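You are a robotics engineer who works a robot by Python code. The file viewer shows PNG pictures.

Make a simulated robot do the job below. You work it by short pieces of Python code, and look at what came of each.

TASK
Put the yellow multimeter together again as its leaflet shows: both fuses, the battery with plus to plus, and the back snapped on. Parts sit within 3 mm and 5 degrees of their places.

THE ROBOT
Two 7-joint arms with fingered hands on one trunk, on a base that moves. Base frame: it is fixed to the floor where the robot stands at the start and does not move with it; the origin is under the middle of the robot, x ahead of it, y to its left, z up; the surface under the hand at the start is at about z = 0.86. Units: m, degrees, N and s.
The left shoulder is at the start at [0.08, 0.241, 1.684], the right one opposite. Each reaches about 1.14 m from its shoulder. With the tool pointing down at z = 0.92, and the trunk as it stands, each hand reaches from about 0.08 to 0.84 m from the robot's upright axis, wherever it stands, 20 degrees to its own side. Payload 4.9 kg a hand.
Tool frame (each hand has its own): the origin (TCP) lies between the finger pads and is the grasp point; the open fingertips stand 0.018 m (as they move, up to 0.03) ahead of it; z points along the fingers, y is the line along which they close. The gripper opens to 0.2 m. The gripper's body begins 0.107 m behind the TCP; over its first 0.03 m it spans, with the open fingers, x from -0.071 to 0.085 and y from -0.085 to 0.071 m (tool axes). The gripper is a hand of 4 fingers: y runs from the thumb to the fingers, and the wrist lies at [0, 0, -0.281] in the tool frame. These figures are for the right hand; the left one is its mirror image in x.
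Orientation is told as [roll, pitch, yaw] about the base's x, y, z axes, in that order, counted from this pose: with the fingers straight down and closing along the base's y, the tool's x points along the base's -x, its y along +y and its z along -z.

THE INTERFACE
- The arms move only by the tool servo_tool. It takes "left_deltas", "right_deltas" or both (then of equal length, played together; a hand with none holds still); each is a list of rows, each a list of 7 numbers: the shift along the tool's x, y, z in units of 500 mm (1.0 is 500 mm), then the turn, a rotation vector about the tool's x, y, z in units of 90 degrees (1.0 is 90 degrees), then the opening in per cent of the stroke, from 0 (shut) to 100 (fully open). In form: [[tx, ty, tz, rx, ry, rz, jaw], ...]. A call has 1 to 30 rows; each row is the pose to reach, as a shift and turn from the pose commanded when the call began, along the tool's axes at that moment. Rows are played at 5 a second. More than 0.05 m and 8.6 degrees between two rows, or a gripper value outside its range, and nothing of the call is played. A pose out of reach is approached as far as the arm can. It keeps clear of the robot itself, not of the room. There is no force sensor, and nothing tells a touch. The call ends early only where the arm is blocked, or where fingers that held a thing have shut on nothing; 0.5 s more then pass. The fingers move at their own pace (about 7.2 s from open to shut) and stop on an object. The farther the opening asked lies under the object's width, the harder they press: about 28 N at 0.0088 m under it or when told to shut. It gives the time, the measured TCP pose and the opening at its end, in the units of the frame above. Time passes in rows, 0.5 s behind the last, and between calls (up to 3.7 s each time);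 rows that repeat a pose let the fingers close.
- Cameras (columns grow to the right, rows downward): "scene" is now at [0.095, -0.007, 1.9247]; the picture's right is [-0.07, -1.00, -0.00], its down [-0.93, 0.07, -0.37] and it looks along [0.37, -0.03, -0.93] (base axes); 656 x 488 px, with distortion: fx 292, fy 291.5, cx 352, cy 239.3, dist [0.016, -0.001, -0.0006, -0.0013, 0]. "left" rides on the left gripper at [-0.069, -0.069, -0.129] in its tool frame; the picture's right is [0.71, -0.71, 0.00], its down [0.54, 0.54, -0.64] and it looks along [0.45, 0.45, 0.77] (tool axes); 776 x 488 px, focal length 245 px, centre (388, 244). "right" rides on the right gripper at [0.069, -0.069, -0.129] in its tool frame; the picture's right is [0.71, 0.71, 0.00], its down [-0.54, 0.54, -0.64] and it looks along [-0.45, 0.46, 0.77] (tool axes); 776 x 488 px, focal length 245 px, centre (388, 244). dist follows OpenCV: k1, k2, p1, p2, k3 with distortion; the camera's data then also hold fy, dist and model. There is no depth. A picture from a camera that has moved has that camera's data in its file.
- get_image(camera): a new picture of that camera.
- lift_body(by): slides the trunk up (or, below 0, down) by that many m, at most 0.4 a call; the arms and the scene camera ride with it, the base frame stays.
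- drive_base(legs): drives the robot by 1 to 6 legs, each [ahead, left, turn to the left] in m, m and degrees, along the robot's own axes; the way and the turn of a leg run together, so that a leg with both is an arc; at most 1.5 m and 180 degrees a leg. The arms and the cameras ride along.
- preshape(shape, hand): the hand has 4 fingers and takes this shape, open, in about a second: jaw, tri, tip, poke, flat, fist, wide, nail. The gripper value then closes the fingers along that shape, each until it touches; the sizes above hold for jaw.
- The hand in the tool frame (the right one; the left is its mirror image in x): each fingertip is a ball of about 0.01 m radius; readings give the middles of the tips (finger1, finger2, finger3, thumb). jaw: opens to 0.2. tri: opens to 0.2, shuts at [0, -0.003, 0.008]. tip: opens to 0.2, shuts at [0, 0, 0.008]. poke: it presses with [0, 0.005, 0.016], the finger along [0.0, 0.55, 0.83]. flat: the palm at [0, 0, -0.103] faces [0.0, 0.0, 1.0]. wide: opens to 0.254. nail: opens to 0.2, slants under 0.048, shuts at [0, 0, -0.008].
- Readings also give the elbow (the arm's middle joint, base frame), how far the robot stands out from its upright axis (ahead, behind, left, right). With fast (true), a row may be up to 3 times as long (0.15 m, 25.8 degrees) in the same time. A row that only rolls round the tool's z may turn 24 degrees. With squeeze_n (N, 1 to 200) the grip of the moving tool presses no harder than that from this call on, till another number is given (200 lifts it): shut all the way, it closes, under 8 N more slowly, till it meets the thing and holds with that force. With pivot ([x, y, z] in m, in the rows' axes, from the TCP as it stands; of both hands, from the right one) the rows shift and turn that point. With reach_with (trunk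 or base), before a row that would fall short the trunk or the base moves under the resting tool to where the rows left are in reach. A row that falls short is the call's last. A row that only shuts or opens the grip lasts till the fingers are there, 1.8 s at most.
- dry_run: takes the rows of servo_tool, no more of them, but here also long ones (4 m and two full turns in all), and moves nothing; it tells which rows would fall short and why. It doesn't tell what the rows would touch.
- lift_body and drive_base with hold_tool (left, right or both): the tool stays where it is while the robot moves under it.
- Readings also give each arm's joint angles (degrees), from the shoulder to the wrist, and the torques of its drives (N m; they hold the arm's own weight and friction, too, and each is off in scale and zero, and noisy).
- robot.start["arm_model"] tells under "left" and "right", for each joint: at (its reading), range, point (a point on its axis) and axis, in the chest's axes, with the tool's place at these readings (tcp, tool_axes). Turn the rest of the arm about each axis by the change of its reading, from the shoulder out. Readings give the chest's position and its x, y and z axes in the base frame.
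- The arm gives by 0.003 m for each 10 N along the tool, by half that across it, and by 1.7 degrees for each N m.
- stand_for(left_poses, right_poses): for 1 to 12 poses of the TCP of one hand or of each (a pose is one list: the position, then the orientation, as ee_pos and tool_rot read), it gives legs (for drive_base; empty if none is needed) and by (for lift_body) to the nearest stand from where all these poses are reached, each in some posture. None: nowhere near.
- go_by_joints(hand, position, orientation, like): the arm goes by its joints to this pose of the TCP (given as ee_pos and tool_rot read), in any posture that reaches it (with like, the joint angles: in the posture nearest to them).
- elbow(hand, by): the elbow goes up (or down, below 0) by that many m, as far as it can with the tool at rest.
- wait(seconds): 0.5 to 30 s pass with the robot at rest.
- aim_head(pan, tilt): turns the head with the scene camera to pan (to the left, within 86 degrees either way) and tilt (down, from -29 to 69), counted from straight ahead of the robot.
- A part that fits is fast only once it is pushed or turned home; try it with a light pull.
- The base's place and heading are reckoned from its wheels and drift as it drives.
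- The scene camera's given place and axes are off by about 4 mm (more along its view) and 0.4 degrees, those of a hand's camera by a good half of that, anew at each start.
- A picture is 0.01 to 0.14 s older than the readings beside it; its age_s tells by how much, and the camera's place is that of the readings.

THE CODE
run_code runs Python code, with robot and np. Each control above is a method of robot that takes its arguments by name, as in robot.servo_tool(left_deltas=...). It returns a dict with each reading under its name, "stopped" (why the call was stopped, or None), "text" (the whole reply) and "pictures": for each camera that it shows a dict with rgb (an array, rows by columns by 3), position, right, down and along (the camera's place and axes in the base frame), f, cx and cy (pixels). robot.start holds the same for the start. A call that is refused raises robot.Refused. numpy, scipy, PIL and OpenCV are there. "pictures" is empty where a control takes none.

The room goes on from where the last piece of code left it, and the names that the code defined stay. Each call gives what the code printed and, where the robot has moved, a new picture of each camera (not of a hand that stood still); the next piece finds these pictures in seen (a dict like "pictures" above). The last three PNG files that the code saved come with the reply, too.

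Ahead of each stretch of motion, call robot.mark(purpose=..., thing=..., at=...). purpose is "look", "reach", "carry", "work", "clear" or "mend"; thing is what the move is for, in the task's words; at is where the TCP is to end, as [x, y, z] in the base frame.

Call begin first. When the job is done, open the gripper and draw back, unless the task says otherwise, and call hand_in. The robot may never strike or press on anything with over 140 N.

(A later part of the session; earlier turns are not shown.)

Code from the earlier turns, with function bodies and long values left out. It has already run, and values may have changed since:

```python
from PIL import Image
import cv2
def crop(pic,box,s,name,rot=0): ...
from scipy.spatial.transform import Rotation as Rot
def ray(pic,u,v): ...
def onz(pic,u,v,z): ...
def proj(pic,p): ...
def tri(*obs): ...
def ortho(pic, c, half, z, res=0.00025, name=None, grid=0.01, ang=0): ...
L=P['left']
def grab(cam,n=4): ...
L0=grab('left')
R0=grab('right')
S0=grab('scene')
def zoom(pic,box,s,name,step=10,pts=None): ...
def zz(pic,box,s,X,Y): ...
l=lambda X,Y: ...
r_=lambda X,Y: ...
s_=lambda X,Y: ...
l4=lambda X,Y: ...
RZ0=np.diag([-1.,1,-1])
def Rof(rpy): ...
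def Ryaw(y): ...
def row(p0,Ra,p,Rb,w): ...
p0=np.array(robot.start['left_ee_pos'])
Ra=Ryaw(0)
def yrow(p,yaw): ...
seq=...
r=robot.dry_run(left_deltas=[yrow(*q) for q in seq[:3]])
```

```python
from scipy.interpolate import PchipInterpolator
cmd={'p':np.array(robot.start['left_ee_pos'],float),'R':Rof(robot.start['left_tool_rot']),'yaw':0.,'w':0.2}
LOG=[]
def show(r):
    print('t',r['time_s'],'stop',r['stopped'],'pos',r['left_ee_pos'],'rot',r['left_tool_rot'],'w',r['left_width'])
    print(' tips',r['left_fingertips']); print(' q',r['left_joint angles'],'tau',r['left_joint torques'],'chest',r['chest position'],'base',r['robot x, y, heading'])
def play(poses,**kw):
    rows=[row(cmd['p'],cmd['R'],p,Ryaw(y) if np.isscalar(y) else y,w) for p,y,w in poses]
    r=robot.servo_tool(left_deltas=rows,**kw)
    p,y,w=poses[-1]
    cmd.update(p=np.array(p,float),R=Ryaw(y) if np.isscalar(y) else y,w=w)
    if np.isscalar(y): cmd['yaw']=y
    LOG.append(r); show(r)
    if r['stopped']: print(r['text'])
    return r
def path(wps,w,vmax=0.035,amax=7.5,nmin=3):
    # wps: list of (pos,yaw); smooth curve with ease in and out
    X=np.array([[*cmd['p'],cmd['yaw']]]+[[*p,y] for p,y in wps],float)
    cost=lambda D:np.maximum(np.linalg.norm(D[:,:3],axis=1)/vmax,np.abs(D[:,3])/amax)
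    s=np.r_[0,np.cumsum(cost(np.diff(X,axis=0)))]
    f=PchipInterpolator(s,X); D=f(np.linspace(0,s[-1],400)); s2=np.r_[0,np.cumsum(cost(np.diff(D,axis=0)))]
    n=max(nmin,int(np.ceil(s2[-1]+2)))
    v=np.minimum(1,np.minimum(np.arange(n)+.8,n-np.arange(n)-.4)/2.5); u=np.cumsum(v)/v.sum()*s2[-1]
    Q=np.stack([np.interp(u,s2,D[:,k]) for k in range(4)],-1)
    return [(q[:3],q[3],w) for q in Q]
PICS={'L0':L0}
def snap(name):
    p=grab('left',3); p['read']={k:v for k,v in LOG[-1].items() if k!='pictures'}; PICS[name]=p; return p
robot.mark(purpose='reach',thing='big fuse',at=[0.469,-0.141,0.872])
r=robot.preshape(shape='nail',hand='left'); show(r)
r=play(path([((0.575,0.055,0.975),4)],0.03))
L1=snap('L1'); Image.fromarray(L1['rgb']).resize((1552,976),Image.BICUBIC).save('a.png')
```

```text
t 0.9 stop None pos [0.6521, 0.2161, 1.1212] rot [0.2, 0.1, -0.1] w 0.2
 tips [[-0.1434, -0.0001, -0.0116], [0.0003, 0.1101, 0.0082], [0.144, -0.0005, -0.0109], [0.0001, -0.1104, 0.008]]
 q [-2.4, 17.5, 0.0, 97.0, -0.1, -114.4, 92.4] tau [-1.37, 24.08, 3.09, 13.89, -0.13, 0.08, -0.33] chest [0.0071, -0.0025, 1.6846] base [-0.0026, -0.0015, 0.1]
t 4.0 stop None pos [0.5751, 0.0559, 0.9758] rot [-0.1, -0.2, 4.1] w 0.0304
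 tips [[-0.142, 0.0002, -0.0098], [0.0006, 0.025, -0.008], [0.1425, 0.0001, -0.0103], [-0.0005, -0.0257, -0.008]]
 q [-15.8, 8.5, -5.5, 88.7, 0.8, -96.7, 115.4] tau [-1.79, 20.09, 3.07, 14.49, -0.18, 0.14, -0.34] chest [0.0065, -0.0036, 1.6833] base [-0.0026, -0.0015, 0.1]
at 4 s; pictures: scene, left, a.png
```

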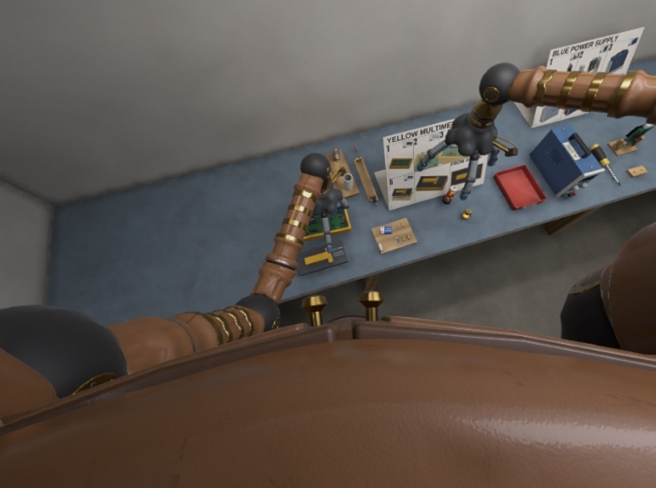

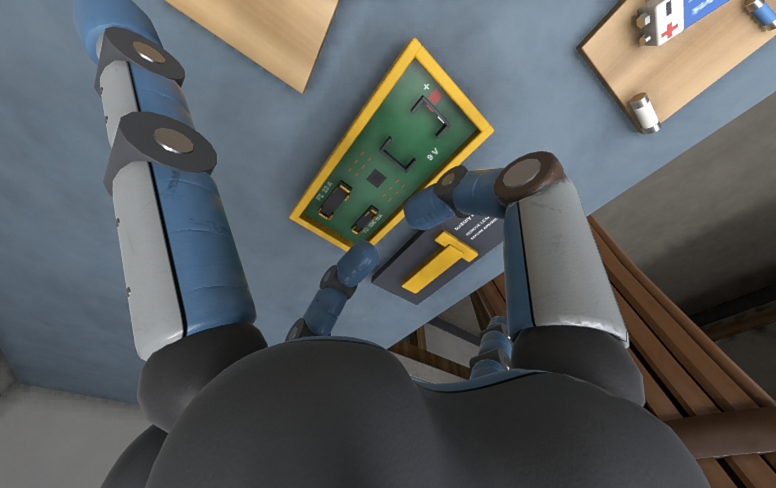

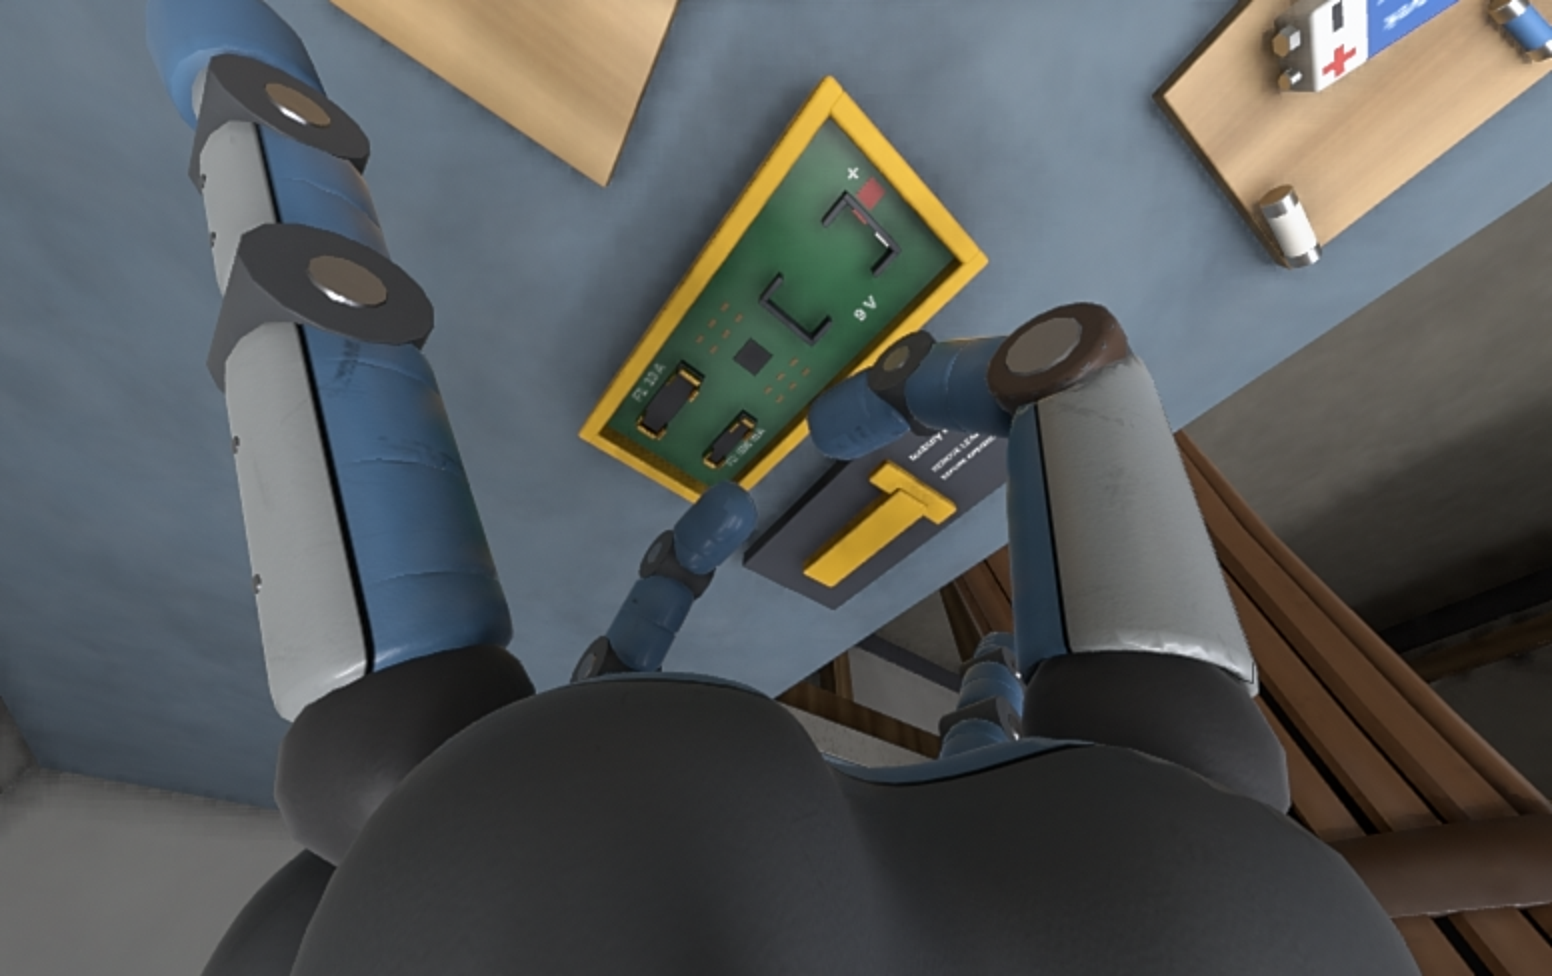

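```python
zoom(L1,(280,140,480,330),6,'a.png')
zoom(L1,(360,30,500,180),8,'b.png')
zoom(L1,(570,0,776,145),6,'c.png')
```

```text
at 4 s; pictures: a.png, b.png, c.png
```

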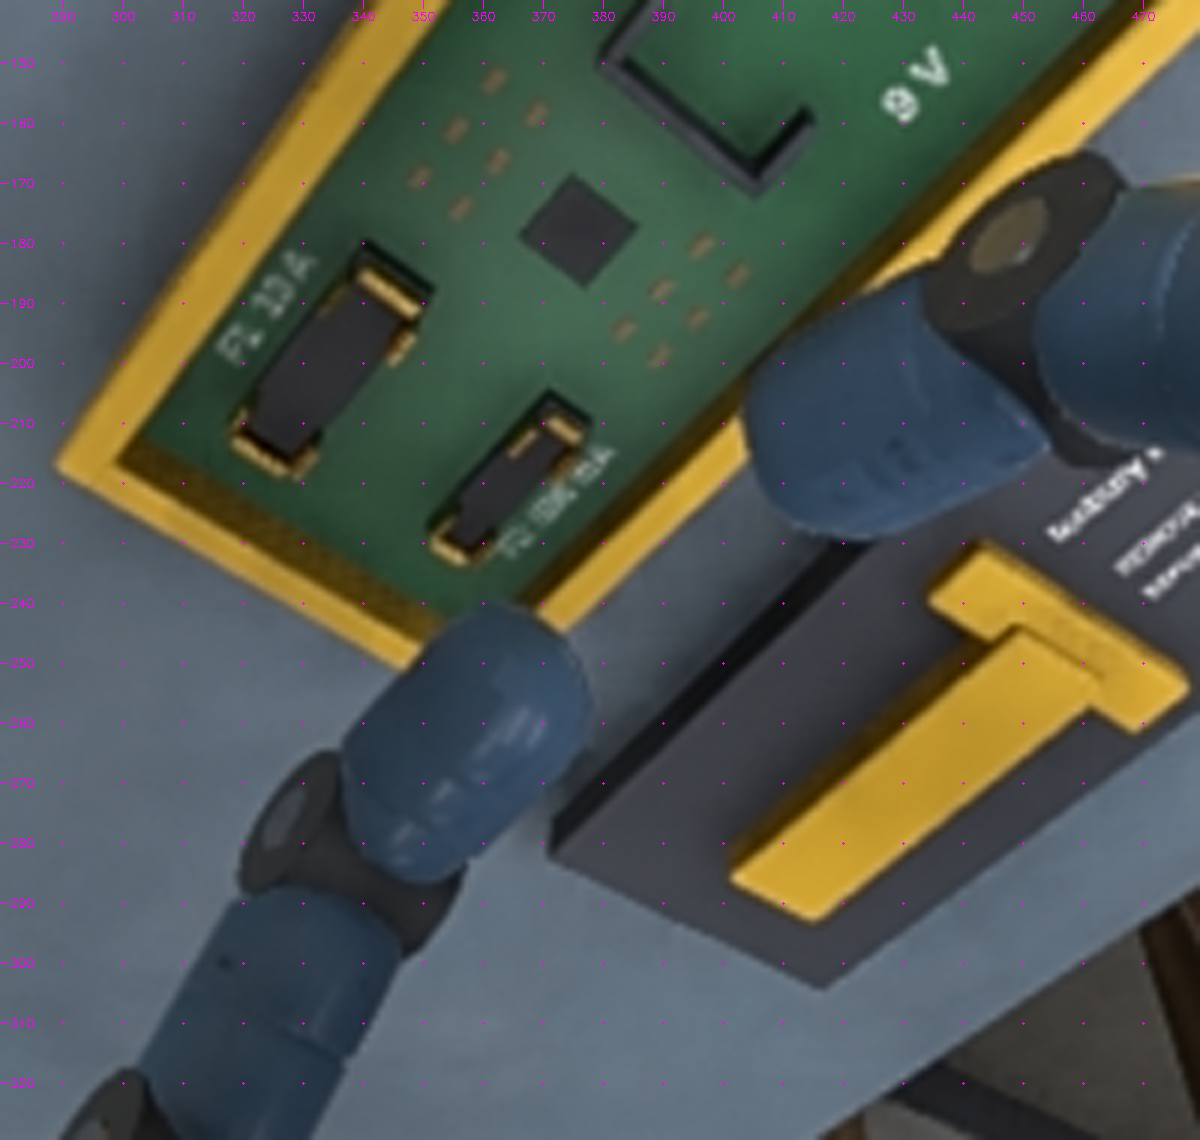

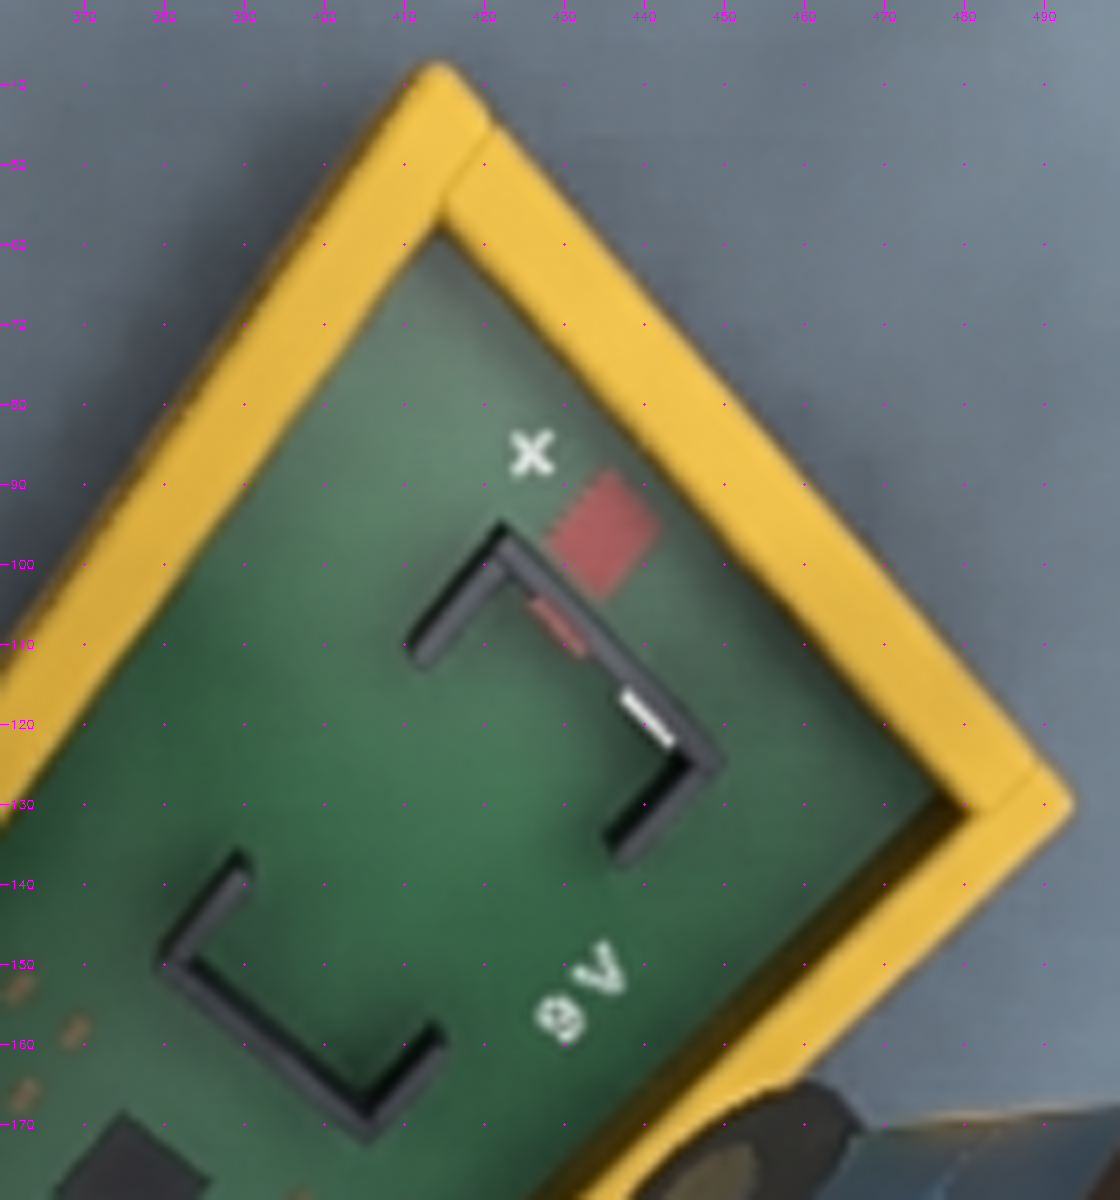

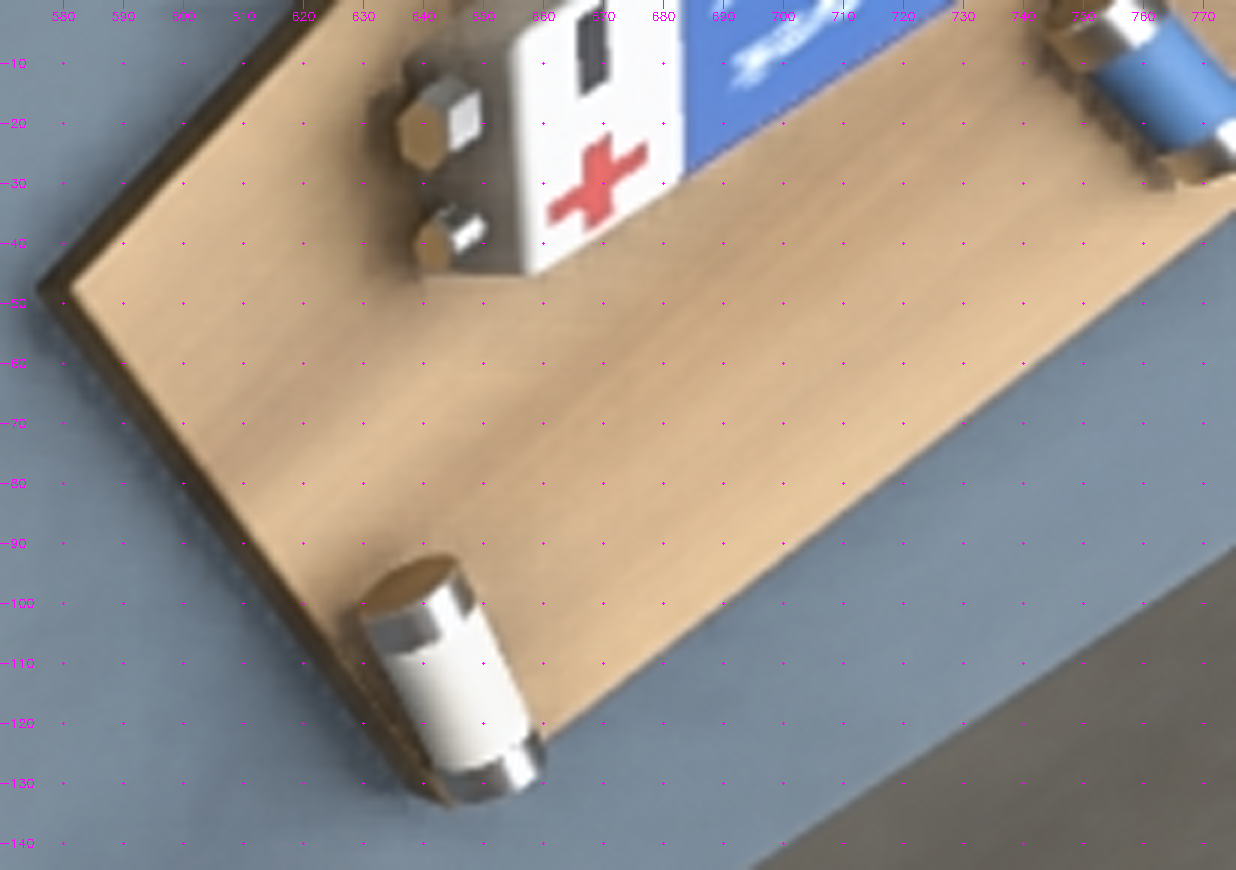

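```python
c1=lambda X,Y:zz(L1,(570,0),6,X,Y); a1=lambda X,Y:zz(L1,(280,140),6,X,Y); b1=lambda X,Y:zz(L1,(360,30),8,X,Y)
r6=lambda X,Y:zz(R0,(430,80),6,X,Y)
print('board corner',tri(c1(72,290),r6(432,678)))
print('plus',tri(c1(598,183),r6(452,574)))
print('fuse centre',tri(c1(455,682),r6(651,452)))
print('chip',tri(a1(579,230),l(737,238)),tri(a1(579,230),r_(706,606)))
print('rim',tri(a1(53,466),l(73,603)),tri(b1(1078,802),l4(793,120)),tri(b1(1078,802),r_(620,196)),tri(b1(437,53),r_(150,552)))
R1=grab('right');zoom(R1,(515,130,560,175),20,'a.png',5)
ortho(L1,(0.49,-0.15),(0.06,0.06),0.873,0.00012,'b.png')
ortho(R1,(0.49,-0.15),(0.06,0.06),0.873,0.00012,'c.png')
```

```text
board corner (array([ 0.5493, -0.1156,  0.8701]), [0.4, 0.4])
plus (array([ 0.5277, -0.1553,  0.8865]), [0.4, 0.4])
fuse centre (array([ 0.4687, -0.142 ,  0.8756]), [0.3, 0.3])
chip (array([0.5754, 0.0685, 0.8787]), [0.6, 0.6]) (array([0.5783, 0.0659, 0.8861]), [0.2, 0.2])
rim (array([0.6068, 0.1647, 0.8889]), [0.5, 0.5]) (array([ 0.5457, -0.0379,  0.8891]), [0.7, 0.7]) (array([ 0.5488, -0.0372,  0.8939]), [0.1, 0.1]) (array([ 0.6383, -0.0231,  0.8944]), [0.9, 0.9])
at 4 s; pictures: a.png, b.png, c.png
```

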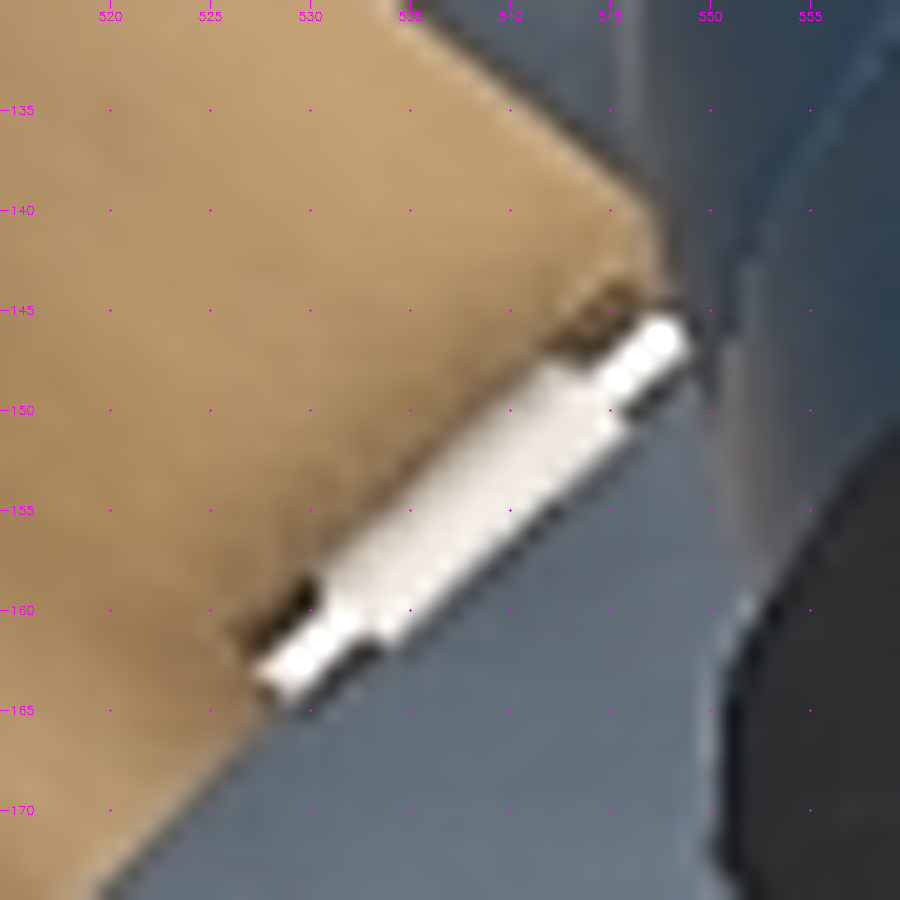

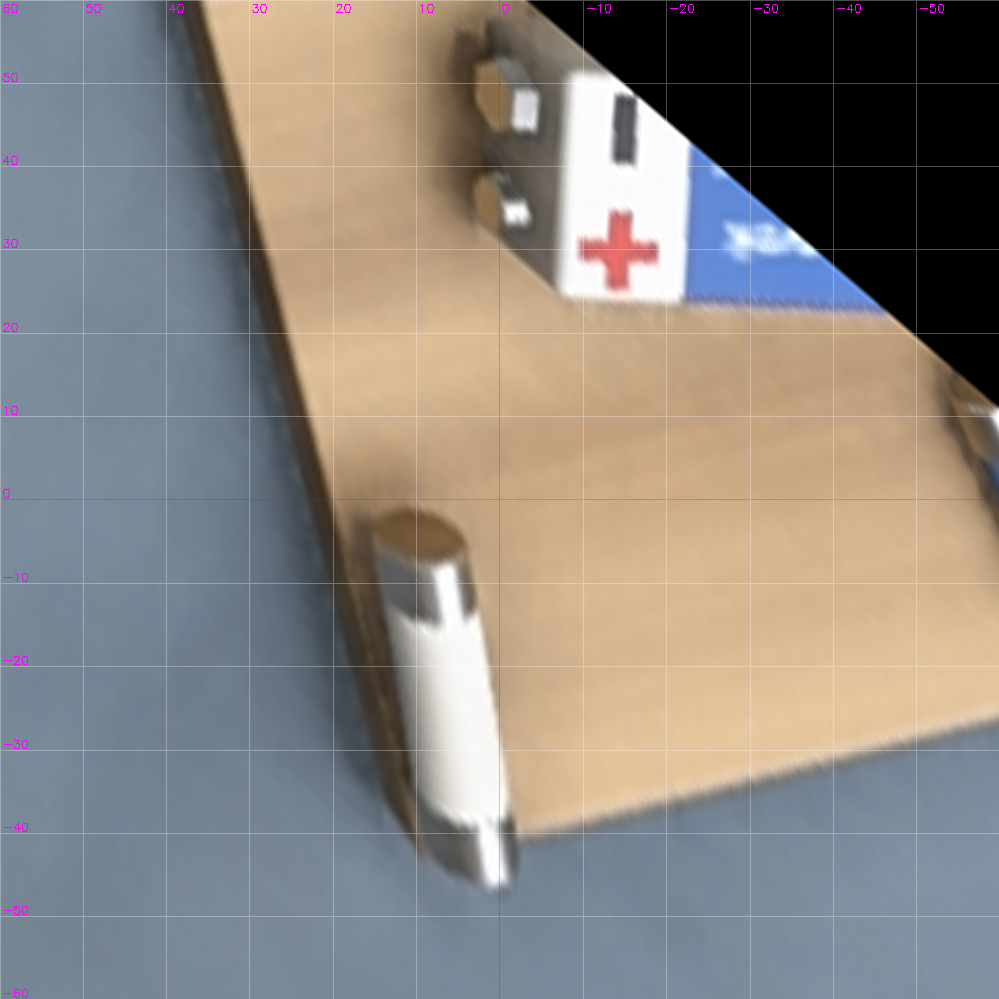

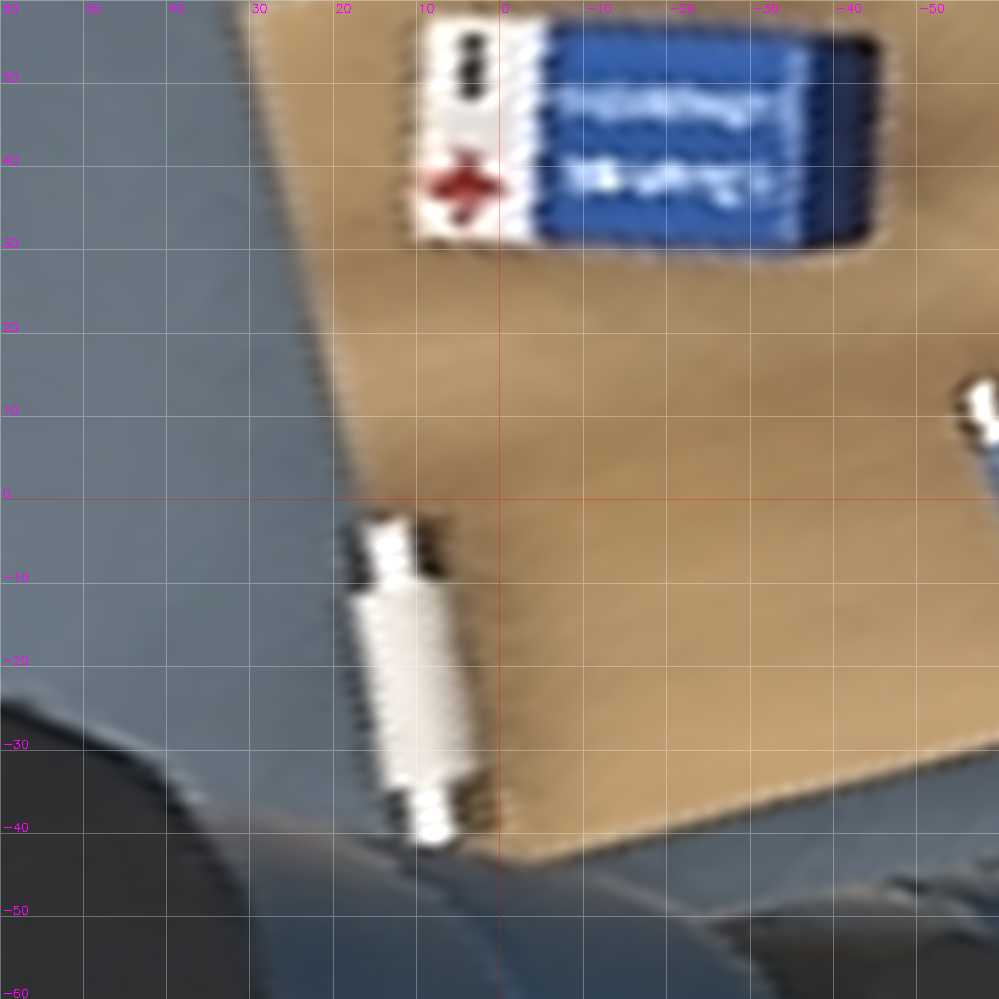

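```python
r=play(path([((0.49,-0.10,0.945),8),((0.4687,-0.142,0.903),9)],0.021))
L2=snap('L2'); R2=grab('right'); S2=grab('scene')
zoom(L2,(320,140,480,300),7,'a.png')
zoom(R2,(440,80,580,230),8,'b.png')
```

```text
t 6.2 stop None pos [0.4686, -0.1419, 0.9045] rot [0.1, 0.1, 9.1] w 0.0215
 tips [[-0.1468, 0.0004, -0.0127], [-0.0003, 0.0203, -0.0082], [0.1463, 0.0, -0.0129], [0.0004, -0.0202, -0.0087]]
 q [-33.2, 12.2, -14.7, 74.3, 3.1, -86.1, 146.5] tau [-1.53, 20.96, 3.83, 14.03, -0.07, 0.13, -0.38] chest [0.0072, -0.004, 1.6846] base [-0.0026, -0.0015, 0.1]
at 6 s; pictures: scene, left, a.png, b.png
```

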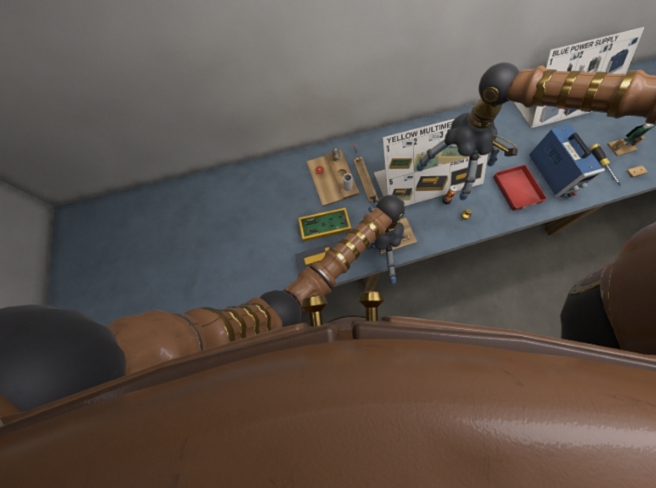

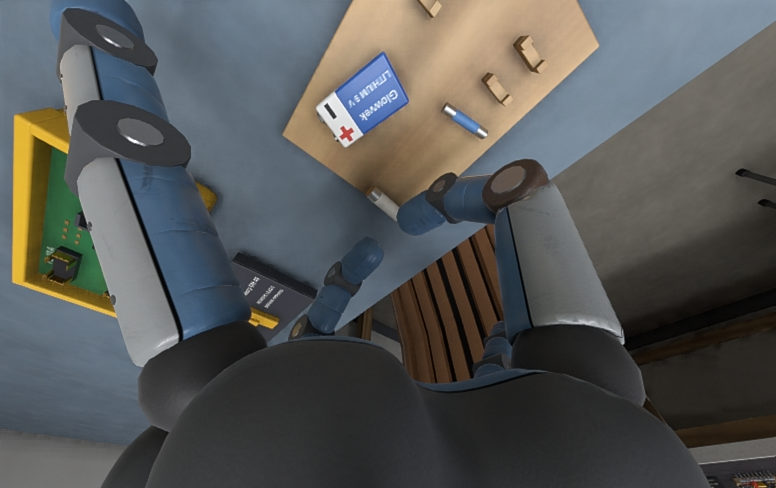

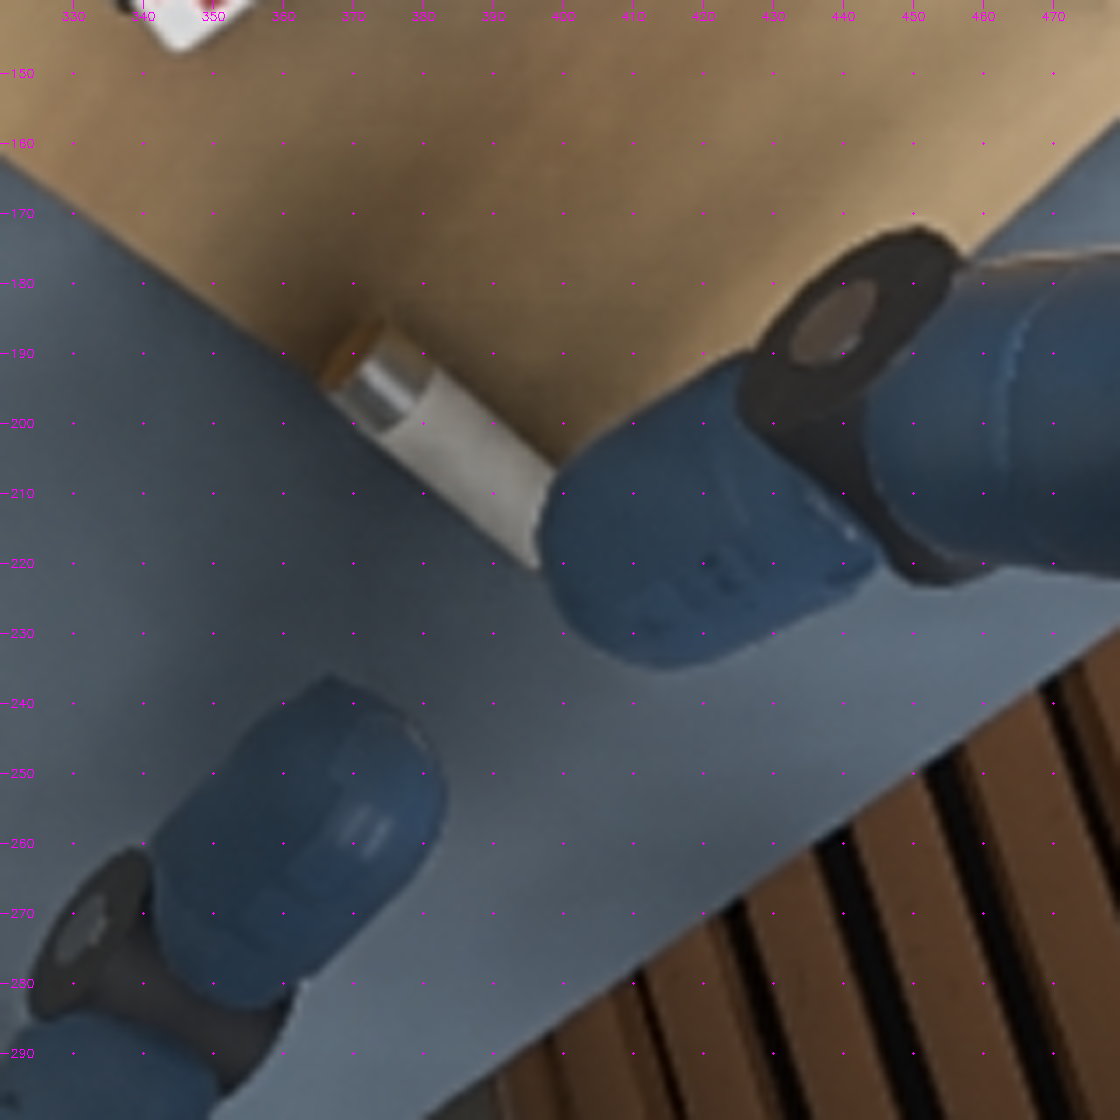

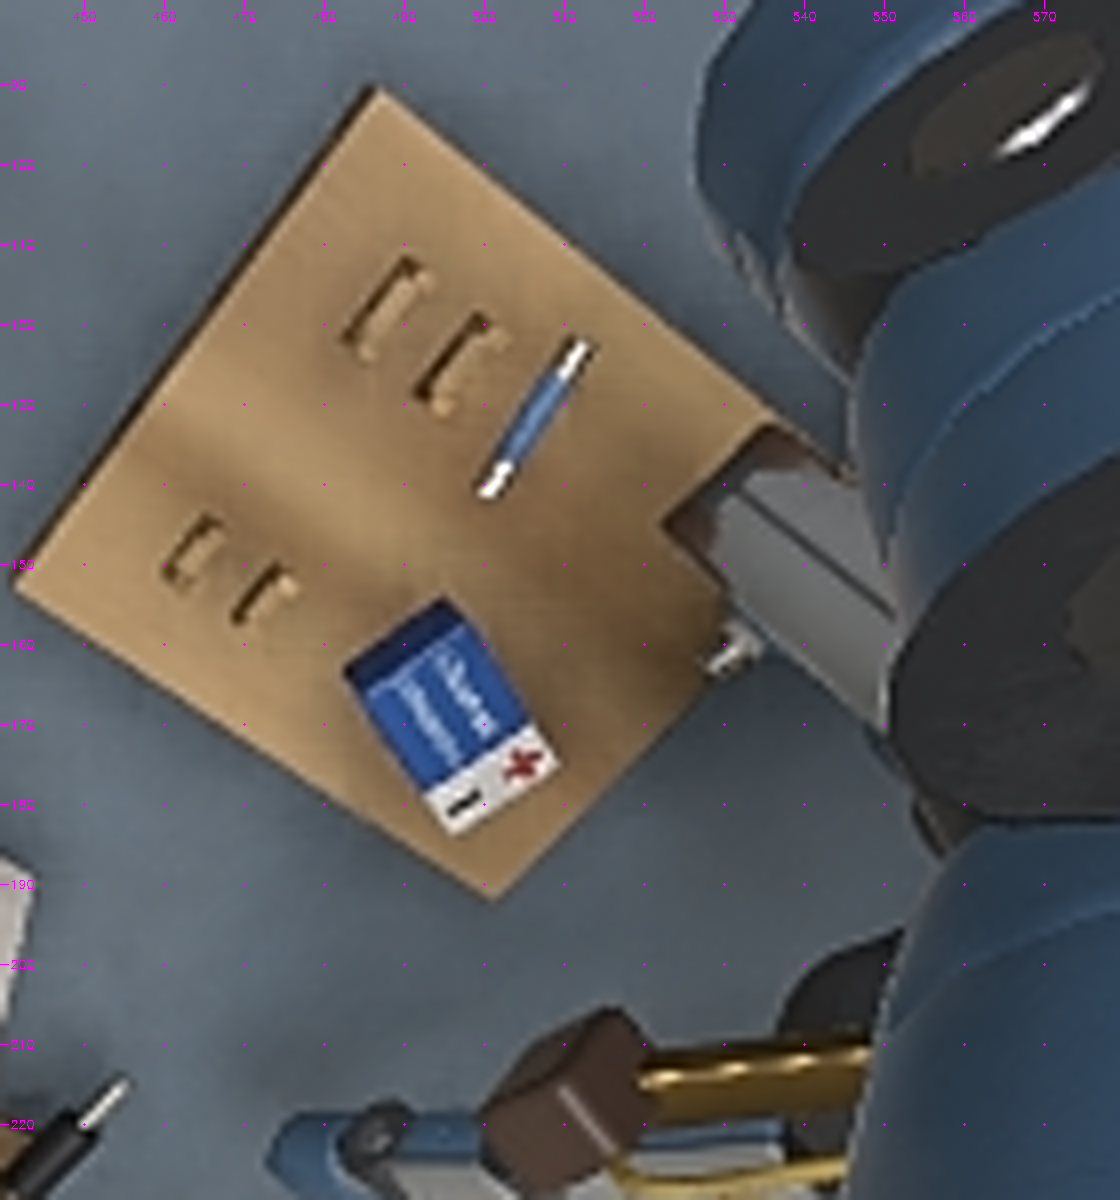

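```python
zoom(L2,(270,40,420,160),8,'a.png')
zoom(L2,(0,100,120,310),6,'b.png')
zoom(L2,(430,20,610,150),7,'c.png')
print(L2['position'],L2['right'],L2['down'],L2['along'])
print(R2['position'],R0['position'],R2['along'],R0['along'])
```

```text
[ 0.5478 -0.2007  1.0336] [-0.5854 -0.8107  0.0021] [-0.6173  0.4474  0.6471] [-0.5254  0.3776 -0.7624]
[ 0.5441 -0.4369  1.3025] [ 0.5436 -0.4369  1.3025] [ 0.4534  0.456  -0.7659] [ 0.4542  0.4553 -0.7658]
at 6 s; pictures: a.png, b.png, c.png
```

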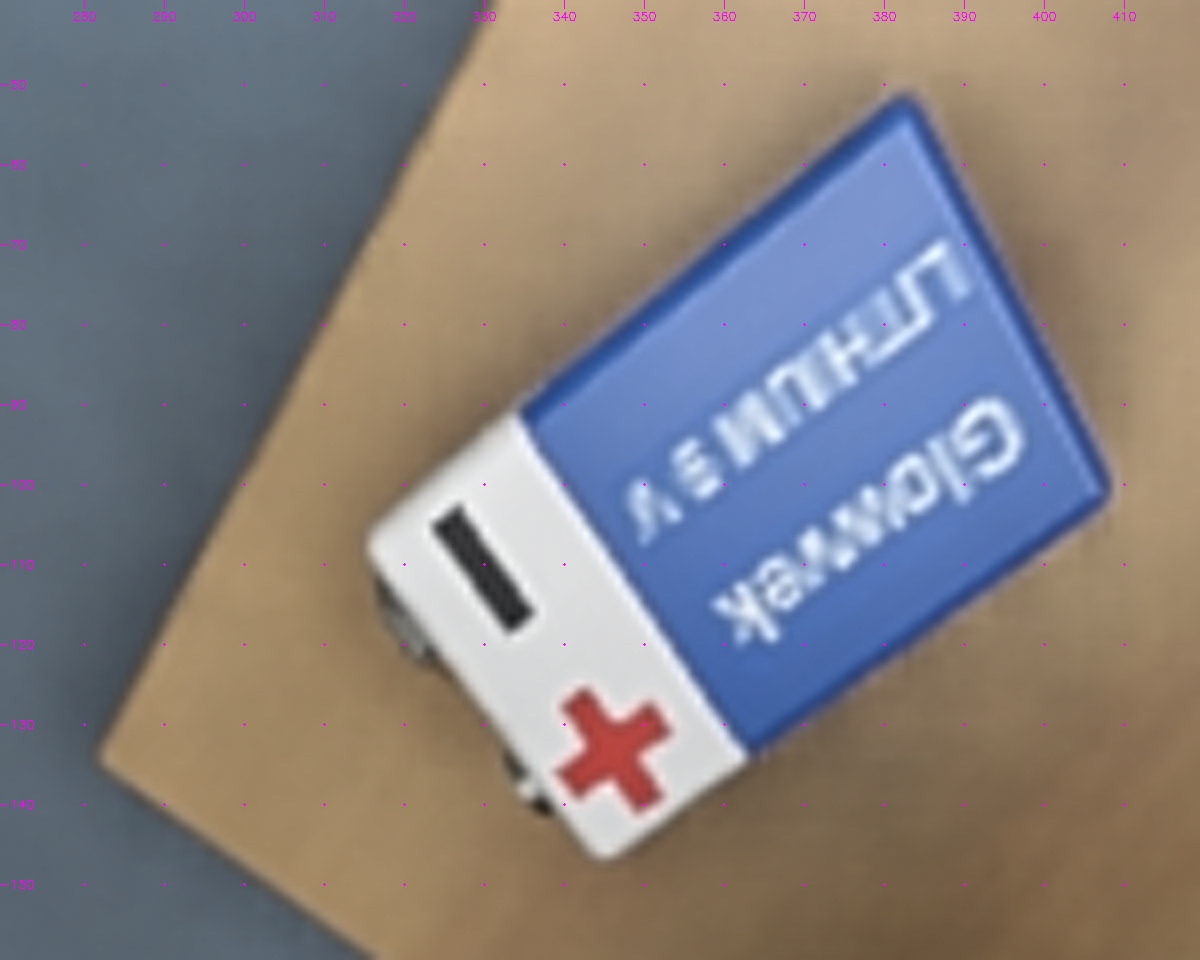

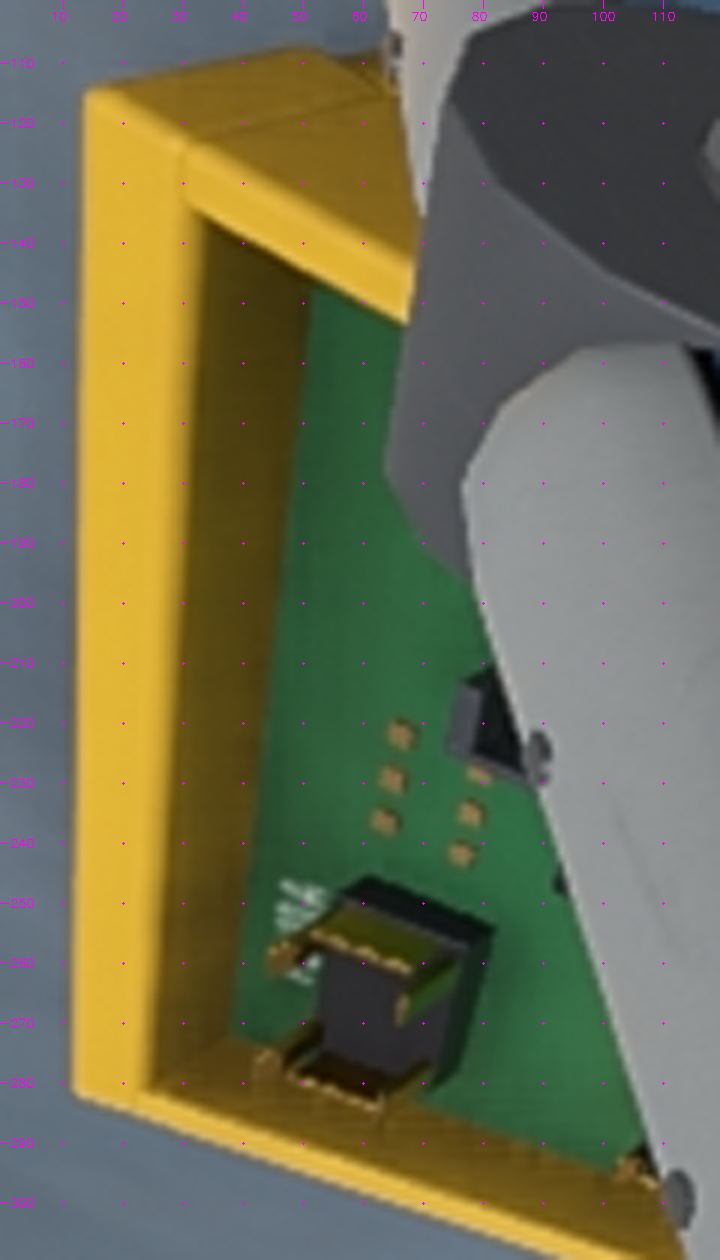

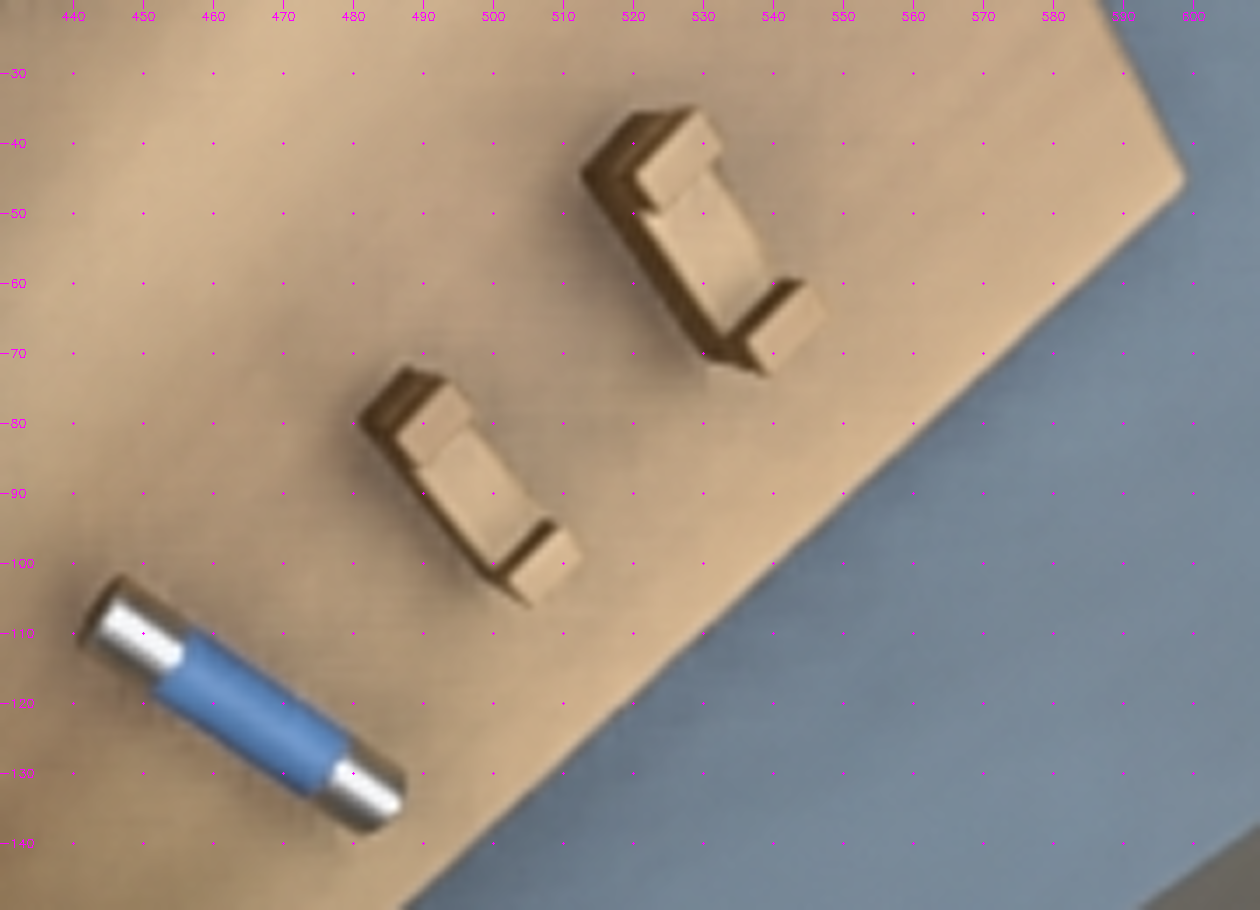

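```python
from scipy.optimize import least_squares
PICS.update(R0=R0,S0=S0)
a2=lambda X,Y:zz(L2,(270,40),8,X,Y); b2=lambda X,Y:zz(L2,(0,100),6,X,Y); c2=lambda X,Y:zz(L2,(430,20),7,X,Y)
r8=lambda X,Y:zz(R0,(440,80),8,X,Y)
OBS={
'plus':[a2(613,750),c1(598,183),r8(523,763)],
'minus':[a2(483,569),r8(464,804)],
'bw_near':[a2(750,760),c1(685,178)],
'board_fl':[a2(95,762),c1(70,290),r8(495,902)],
'board_nr':[c2(1188,181),r8(378,86)],
'rim_fl':[b2(71,1094),a1(53,466),l(73,603),s_(83,230)],
'rim_fr':[b2(83,88),b1(437,53),r_(150,552),s_(703,92)],
'rim_nr':[b1(1078,802),l4(793,120),r_(620,196),s_(775,370)],
'rim_nl':[l(476,950),s_(140,513)],
'rin_fl':[b2(150,1090),a1(113,460),l(153,594)],
'rin_fr':[b2(203,220),b1(440,218),r_(222,547)],
'rin_nr':[b1(975,815),l4(748,124),r_(607,257)],
'chip':[a1(579,230),l(737,238),r_(706,606),s_(414,318)],
'd1':[b2(385,822),a1(419,178),l(570,177),r_(612,708)],
'd2':[b2(393,780),a1(457,129),l(630,106),r_(577,683)],
'd3':[b2(400,735),a1(496,79),l(692,32)],
'd4':[b2(461,854),a1(461,208),l(608,218),r_(652,683)],
'd5':[b2(471,814),a1(498,162),l(668,148),r_(616,658)],
'sfuse':[c2(248,706),r8(534,419)],
}
def nameof(p): return [k for k,v in PICS.items() if v is p][0]
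def adj(pic,c,e=np.zeros(6)):
    M=np.stack([pic['right'],pic['down'],pic['along']],1)
    U,_,Vt=np.linalg.svd(M);M=U@Vt
    q=dict(pic); q['position']=pic['position']+M@c[:3]+e[:3]
    M2=Rot.from_rotvec(e[3:]).as_matrix()@M@Rot.from_rotvec(c[3:6]).as_matrix()
    q['right'],q['down'],q['along']=M2.T
    return q
GROUPS=[['rim_fl','rim_fr','rim_nr','rim_nl','rin_fl','rin_fr','rin_nr'],['d1','d2','d3','d4','d5'],['board_fl','board_nr'],['plus','minus']]
def bundle(verbose=True,extra=None):
    names=sorted({nameof(o[0]) for v in OBS.values() for o in v}); keys=list(OBS)
    ob={n:[(i,o[1],o[2]) for i,k in enumerate(keys) for o in OBS[k] if o[0] is PICS[n]] for n in names}
    x0=np.r_[np.zeros(18+6*len(names)),np.concatenate([tri(*OBS[k])[0] for k in keys])]
    ci={'L':0,'R':1,'S':2}
    def res(x,pr=False):
        C=x[:18].reshape(3,6);E=x[18:18+6*len(names)].reshape(-1,6);X=x[18+6*len(names):].reshape(-1,3)
        out=[(C/np.array([[.002,.002,.003,.004,.004,.004]]*2+[[.004,.004,.006,.007,.007,.007]])).ravel(),(E/np.array([.0003]*3+[.0013]*3)).ravel()]
        for n,e in zip(names,E):
            o=np.array(ob[n]); d=proj(adj(PICS[n],C[ci[n[0]]],e),X[o[:,0].astype(int)])-o[:,1:]
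            out.append(d.ravel()/0.35)
            if pr: print(n,'rms px',np.sqrt((d**2).mean()).round(2),'e',e[:3]*1000,np.degrees(e[3:]).round(2))
        for g in GROUPS:
            z=np.array([X[keys.index(k)][2] for k in g if k in keys]); out.append((z-z.mean())/0.0002)
        if extra: out.append(extra(C,dict(zip(keys,X))))
        return np.concatenate(out)
    s=least_squares(res,x0,x_scale=1e-3,loss='soft_l1',f_scale=2)
    x=s.x;C=x[:18].reshape(3,6);E=x[18:18+6*len(names)].reshape(-1,6);X=x[18+6*len(names):].reshape(-1,3)
    sd=np.sqrt(np.diag(np.linalg.inv(s.jac.T@s.jac)))
    if verbose:
        res(x,True)
        for k,c in zip('LRS',C): print(k,c[:3]*1000,np.degrees(c[3:]))
        print('sd L',sd[:3]*1000,np.degrees(sd[3:6]))
        for k,p in zip(keys,X): print(k,p)
    return C,{n:adj(PICS[n],C[ci[n[0]]],e) for n,e in zip(names,E)},dict(zip(keys,X))
C,AP,X=bundle()
def toolcam(pic,c):
    rd=pic['read'];Rm=Rof(rd['left_tool_rot']);q=adj(pic,c)
    q['position']=Rm.T@(q['position']-rd['left_ee_pos'])
    for k in('right','down','along'):q[k]=Rm.T@q[k]
    return q
for c in (np.zeros(6),C[0]):
    T=toolcam(L2,c); print(T['position'],T['along'],proj(T,[[0,.0205,-.008],[0,-.0205,-.008]]))
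```

```text
L0 rms px 0.24 e [ 0.0682 -0.1483  0.0337] [-0.08 -0.02 -0.01]
L1 rms px 0.18 e [-0.025   0.295  -0.0175] [ 0.08 -0.    0.01]
L2 rms px 0.13 e [-0.0467 -0.1202  0.0044] [0.01 0.02 0.01]
R0 rms px 0.14 e [-0.0037 -0.0029 -0.0076] [-0.   -0.    0.02]
S0 rms px 0.25 e [ 0.0075  0.     -0.0131] [ 0.    0.   -0.01]
L [-0.3307  1.027  -0.9559] [-0.0226 -0.0681 -0.2064]
R [ 0.0249 -0.378   0.2827] [ 0.0216  0.0796 -0.1492]
S [-0.0973 -0.3789  6.8493] [-0.1048  0.0542  0.1885]
sd L [1.5956 1.6877 2.2123] [0.1439 0.1225 0.0879]
plus [ 0.527  -0.1554  0.8849]
minus [ 0.5411 -0.156   0.8849]
bw_near [ 0.5208 -0.163   0.8847]
board_fl [ 0.5485 -0.1153  0.8677]
board_nr [ 0.4795 -0.2889  0.8678]
rim_fl [0.6076 0.1651 0.8924]
rim_fr [ 0.6377 -0.0216  0.8924]
rim_nr [ 0.5478 -0.0363  0.8923]
rim_nl [0.517  0.1506 0.8923]
rin_fl [0.601  0.1558 0.8923]
rin_fr [ 0.6286 -0.0152  0.8924]
rin_nr [ 0.5542 -0.0276  0.8924]
chip [0.5768 0.0693 0.8819]
d1 [0.6    0.0824 0.8819]
d2 [0.6016 0.0724 0.8819]
d3 [0.6033 0.0624 0.882 ]
d4 [0.5922 0.0811 0.8819]
d5 [0.5937 0.0711 0.8819]
sfuse [ 0.4885 -0.2154  0.8722]
[-0.0687 -0.0704 -0.1293] [0.4578 0.4546 0.764 ] [[364.2193 255.7071]
 [409.6336 220.2092]]
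[-0.0688 -0.07   -0.1307] [0.4572 0.4557 0.7638] [[365.1007 253.9473]
 [410.4277 218.6404]]
at 6 s; pictures: none, as the robot has not moved
```

```python
def cyl(c,yaw,Ln,rad,pitch=0,caps=()):
    a=np.array([np.cos(np.radians(yaw))*np.cos(np.radians(pitch)),np.sin(np.radians(yaw))*np.cos(np.radians(pitch)),np.sin(np.radians(pitch))]);b=np.cross([0,0,1],a);b/=np.linalg.norm(b);u=np.cross(a,b)
    t=np.linspace(0,2*np.pi,33)[:,None]
    return [np.array(c)+a*s+rad*(np.cos(t)*b+np.sin(t)*u) for s in (-Ln/2,Ln/2,*caps)]
def side(files,name):
    ims=[Image.open(f) for f in files];W=sum(i.width for i in ims);H=max(i.height for i in ims)
    o=Image.new('RGB',(W,H));x=0
    for i in ims:o.paste(i,(x,0));x+=i.width
    o.save(name)
print(onz(AP['L1'],*c1(455,680)[1:],0.873),onz(AP['R0'],*r6(651,452)[1:],0.873))
m=cyl((0.4678,-0.1425,0.873),9.5,0.038,0.00515,caps=(-.012,.012))
zoom(AP['L1'],(615,80,675,145),8,'t1.png',pts=m);zoom(AP['L2'],(355,170,415,235),8,'t2.png',pts=m);zoom(AP['R0'],(520,135,556,175),13,'t3.png',pts=m)
side(['t1.png','t2.png','t3.png'],'a.png')
```

```text
[ 0.4678 -0.1427  0.873 ] [ 0.4671 -0.1411  0.873 ]
at 6 s; pictures: t2.png, t3.png, a.png
```

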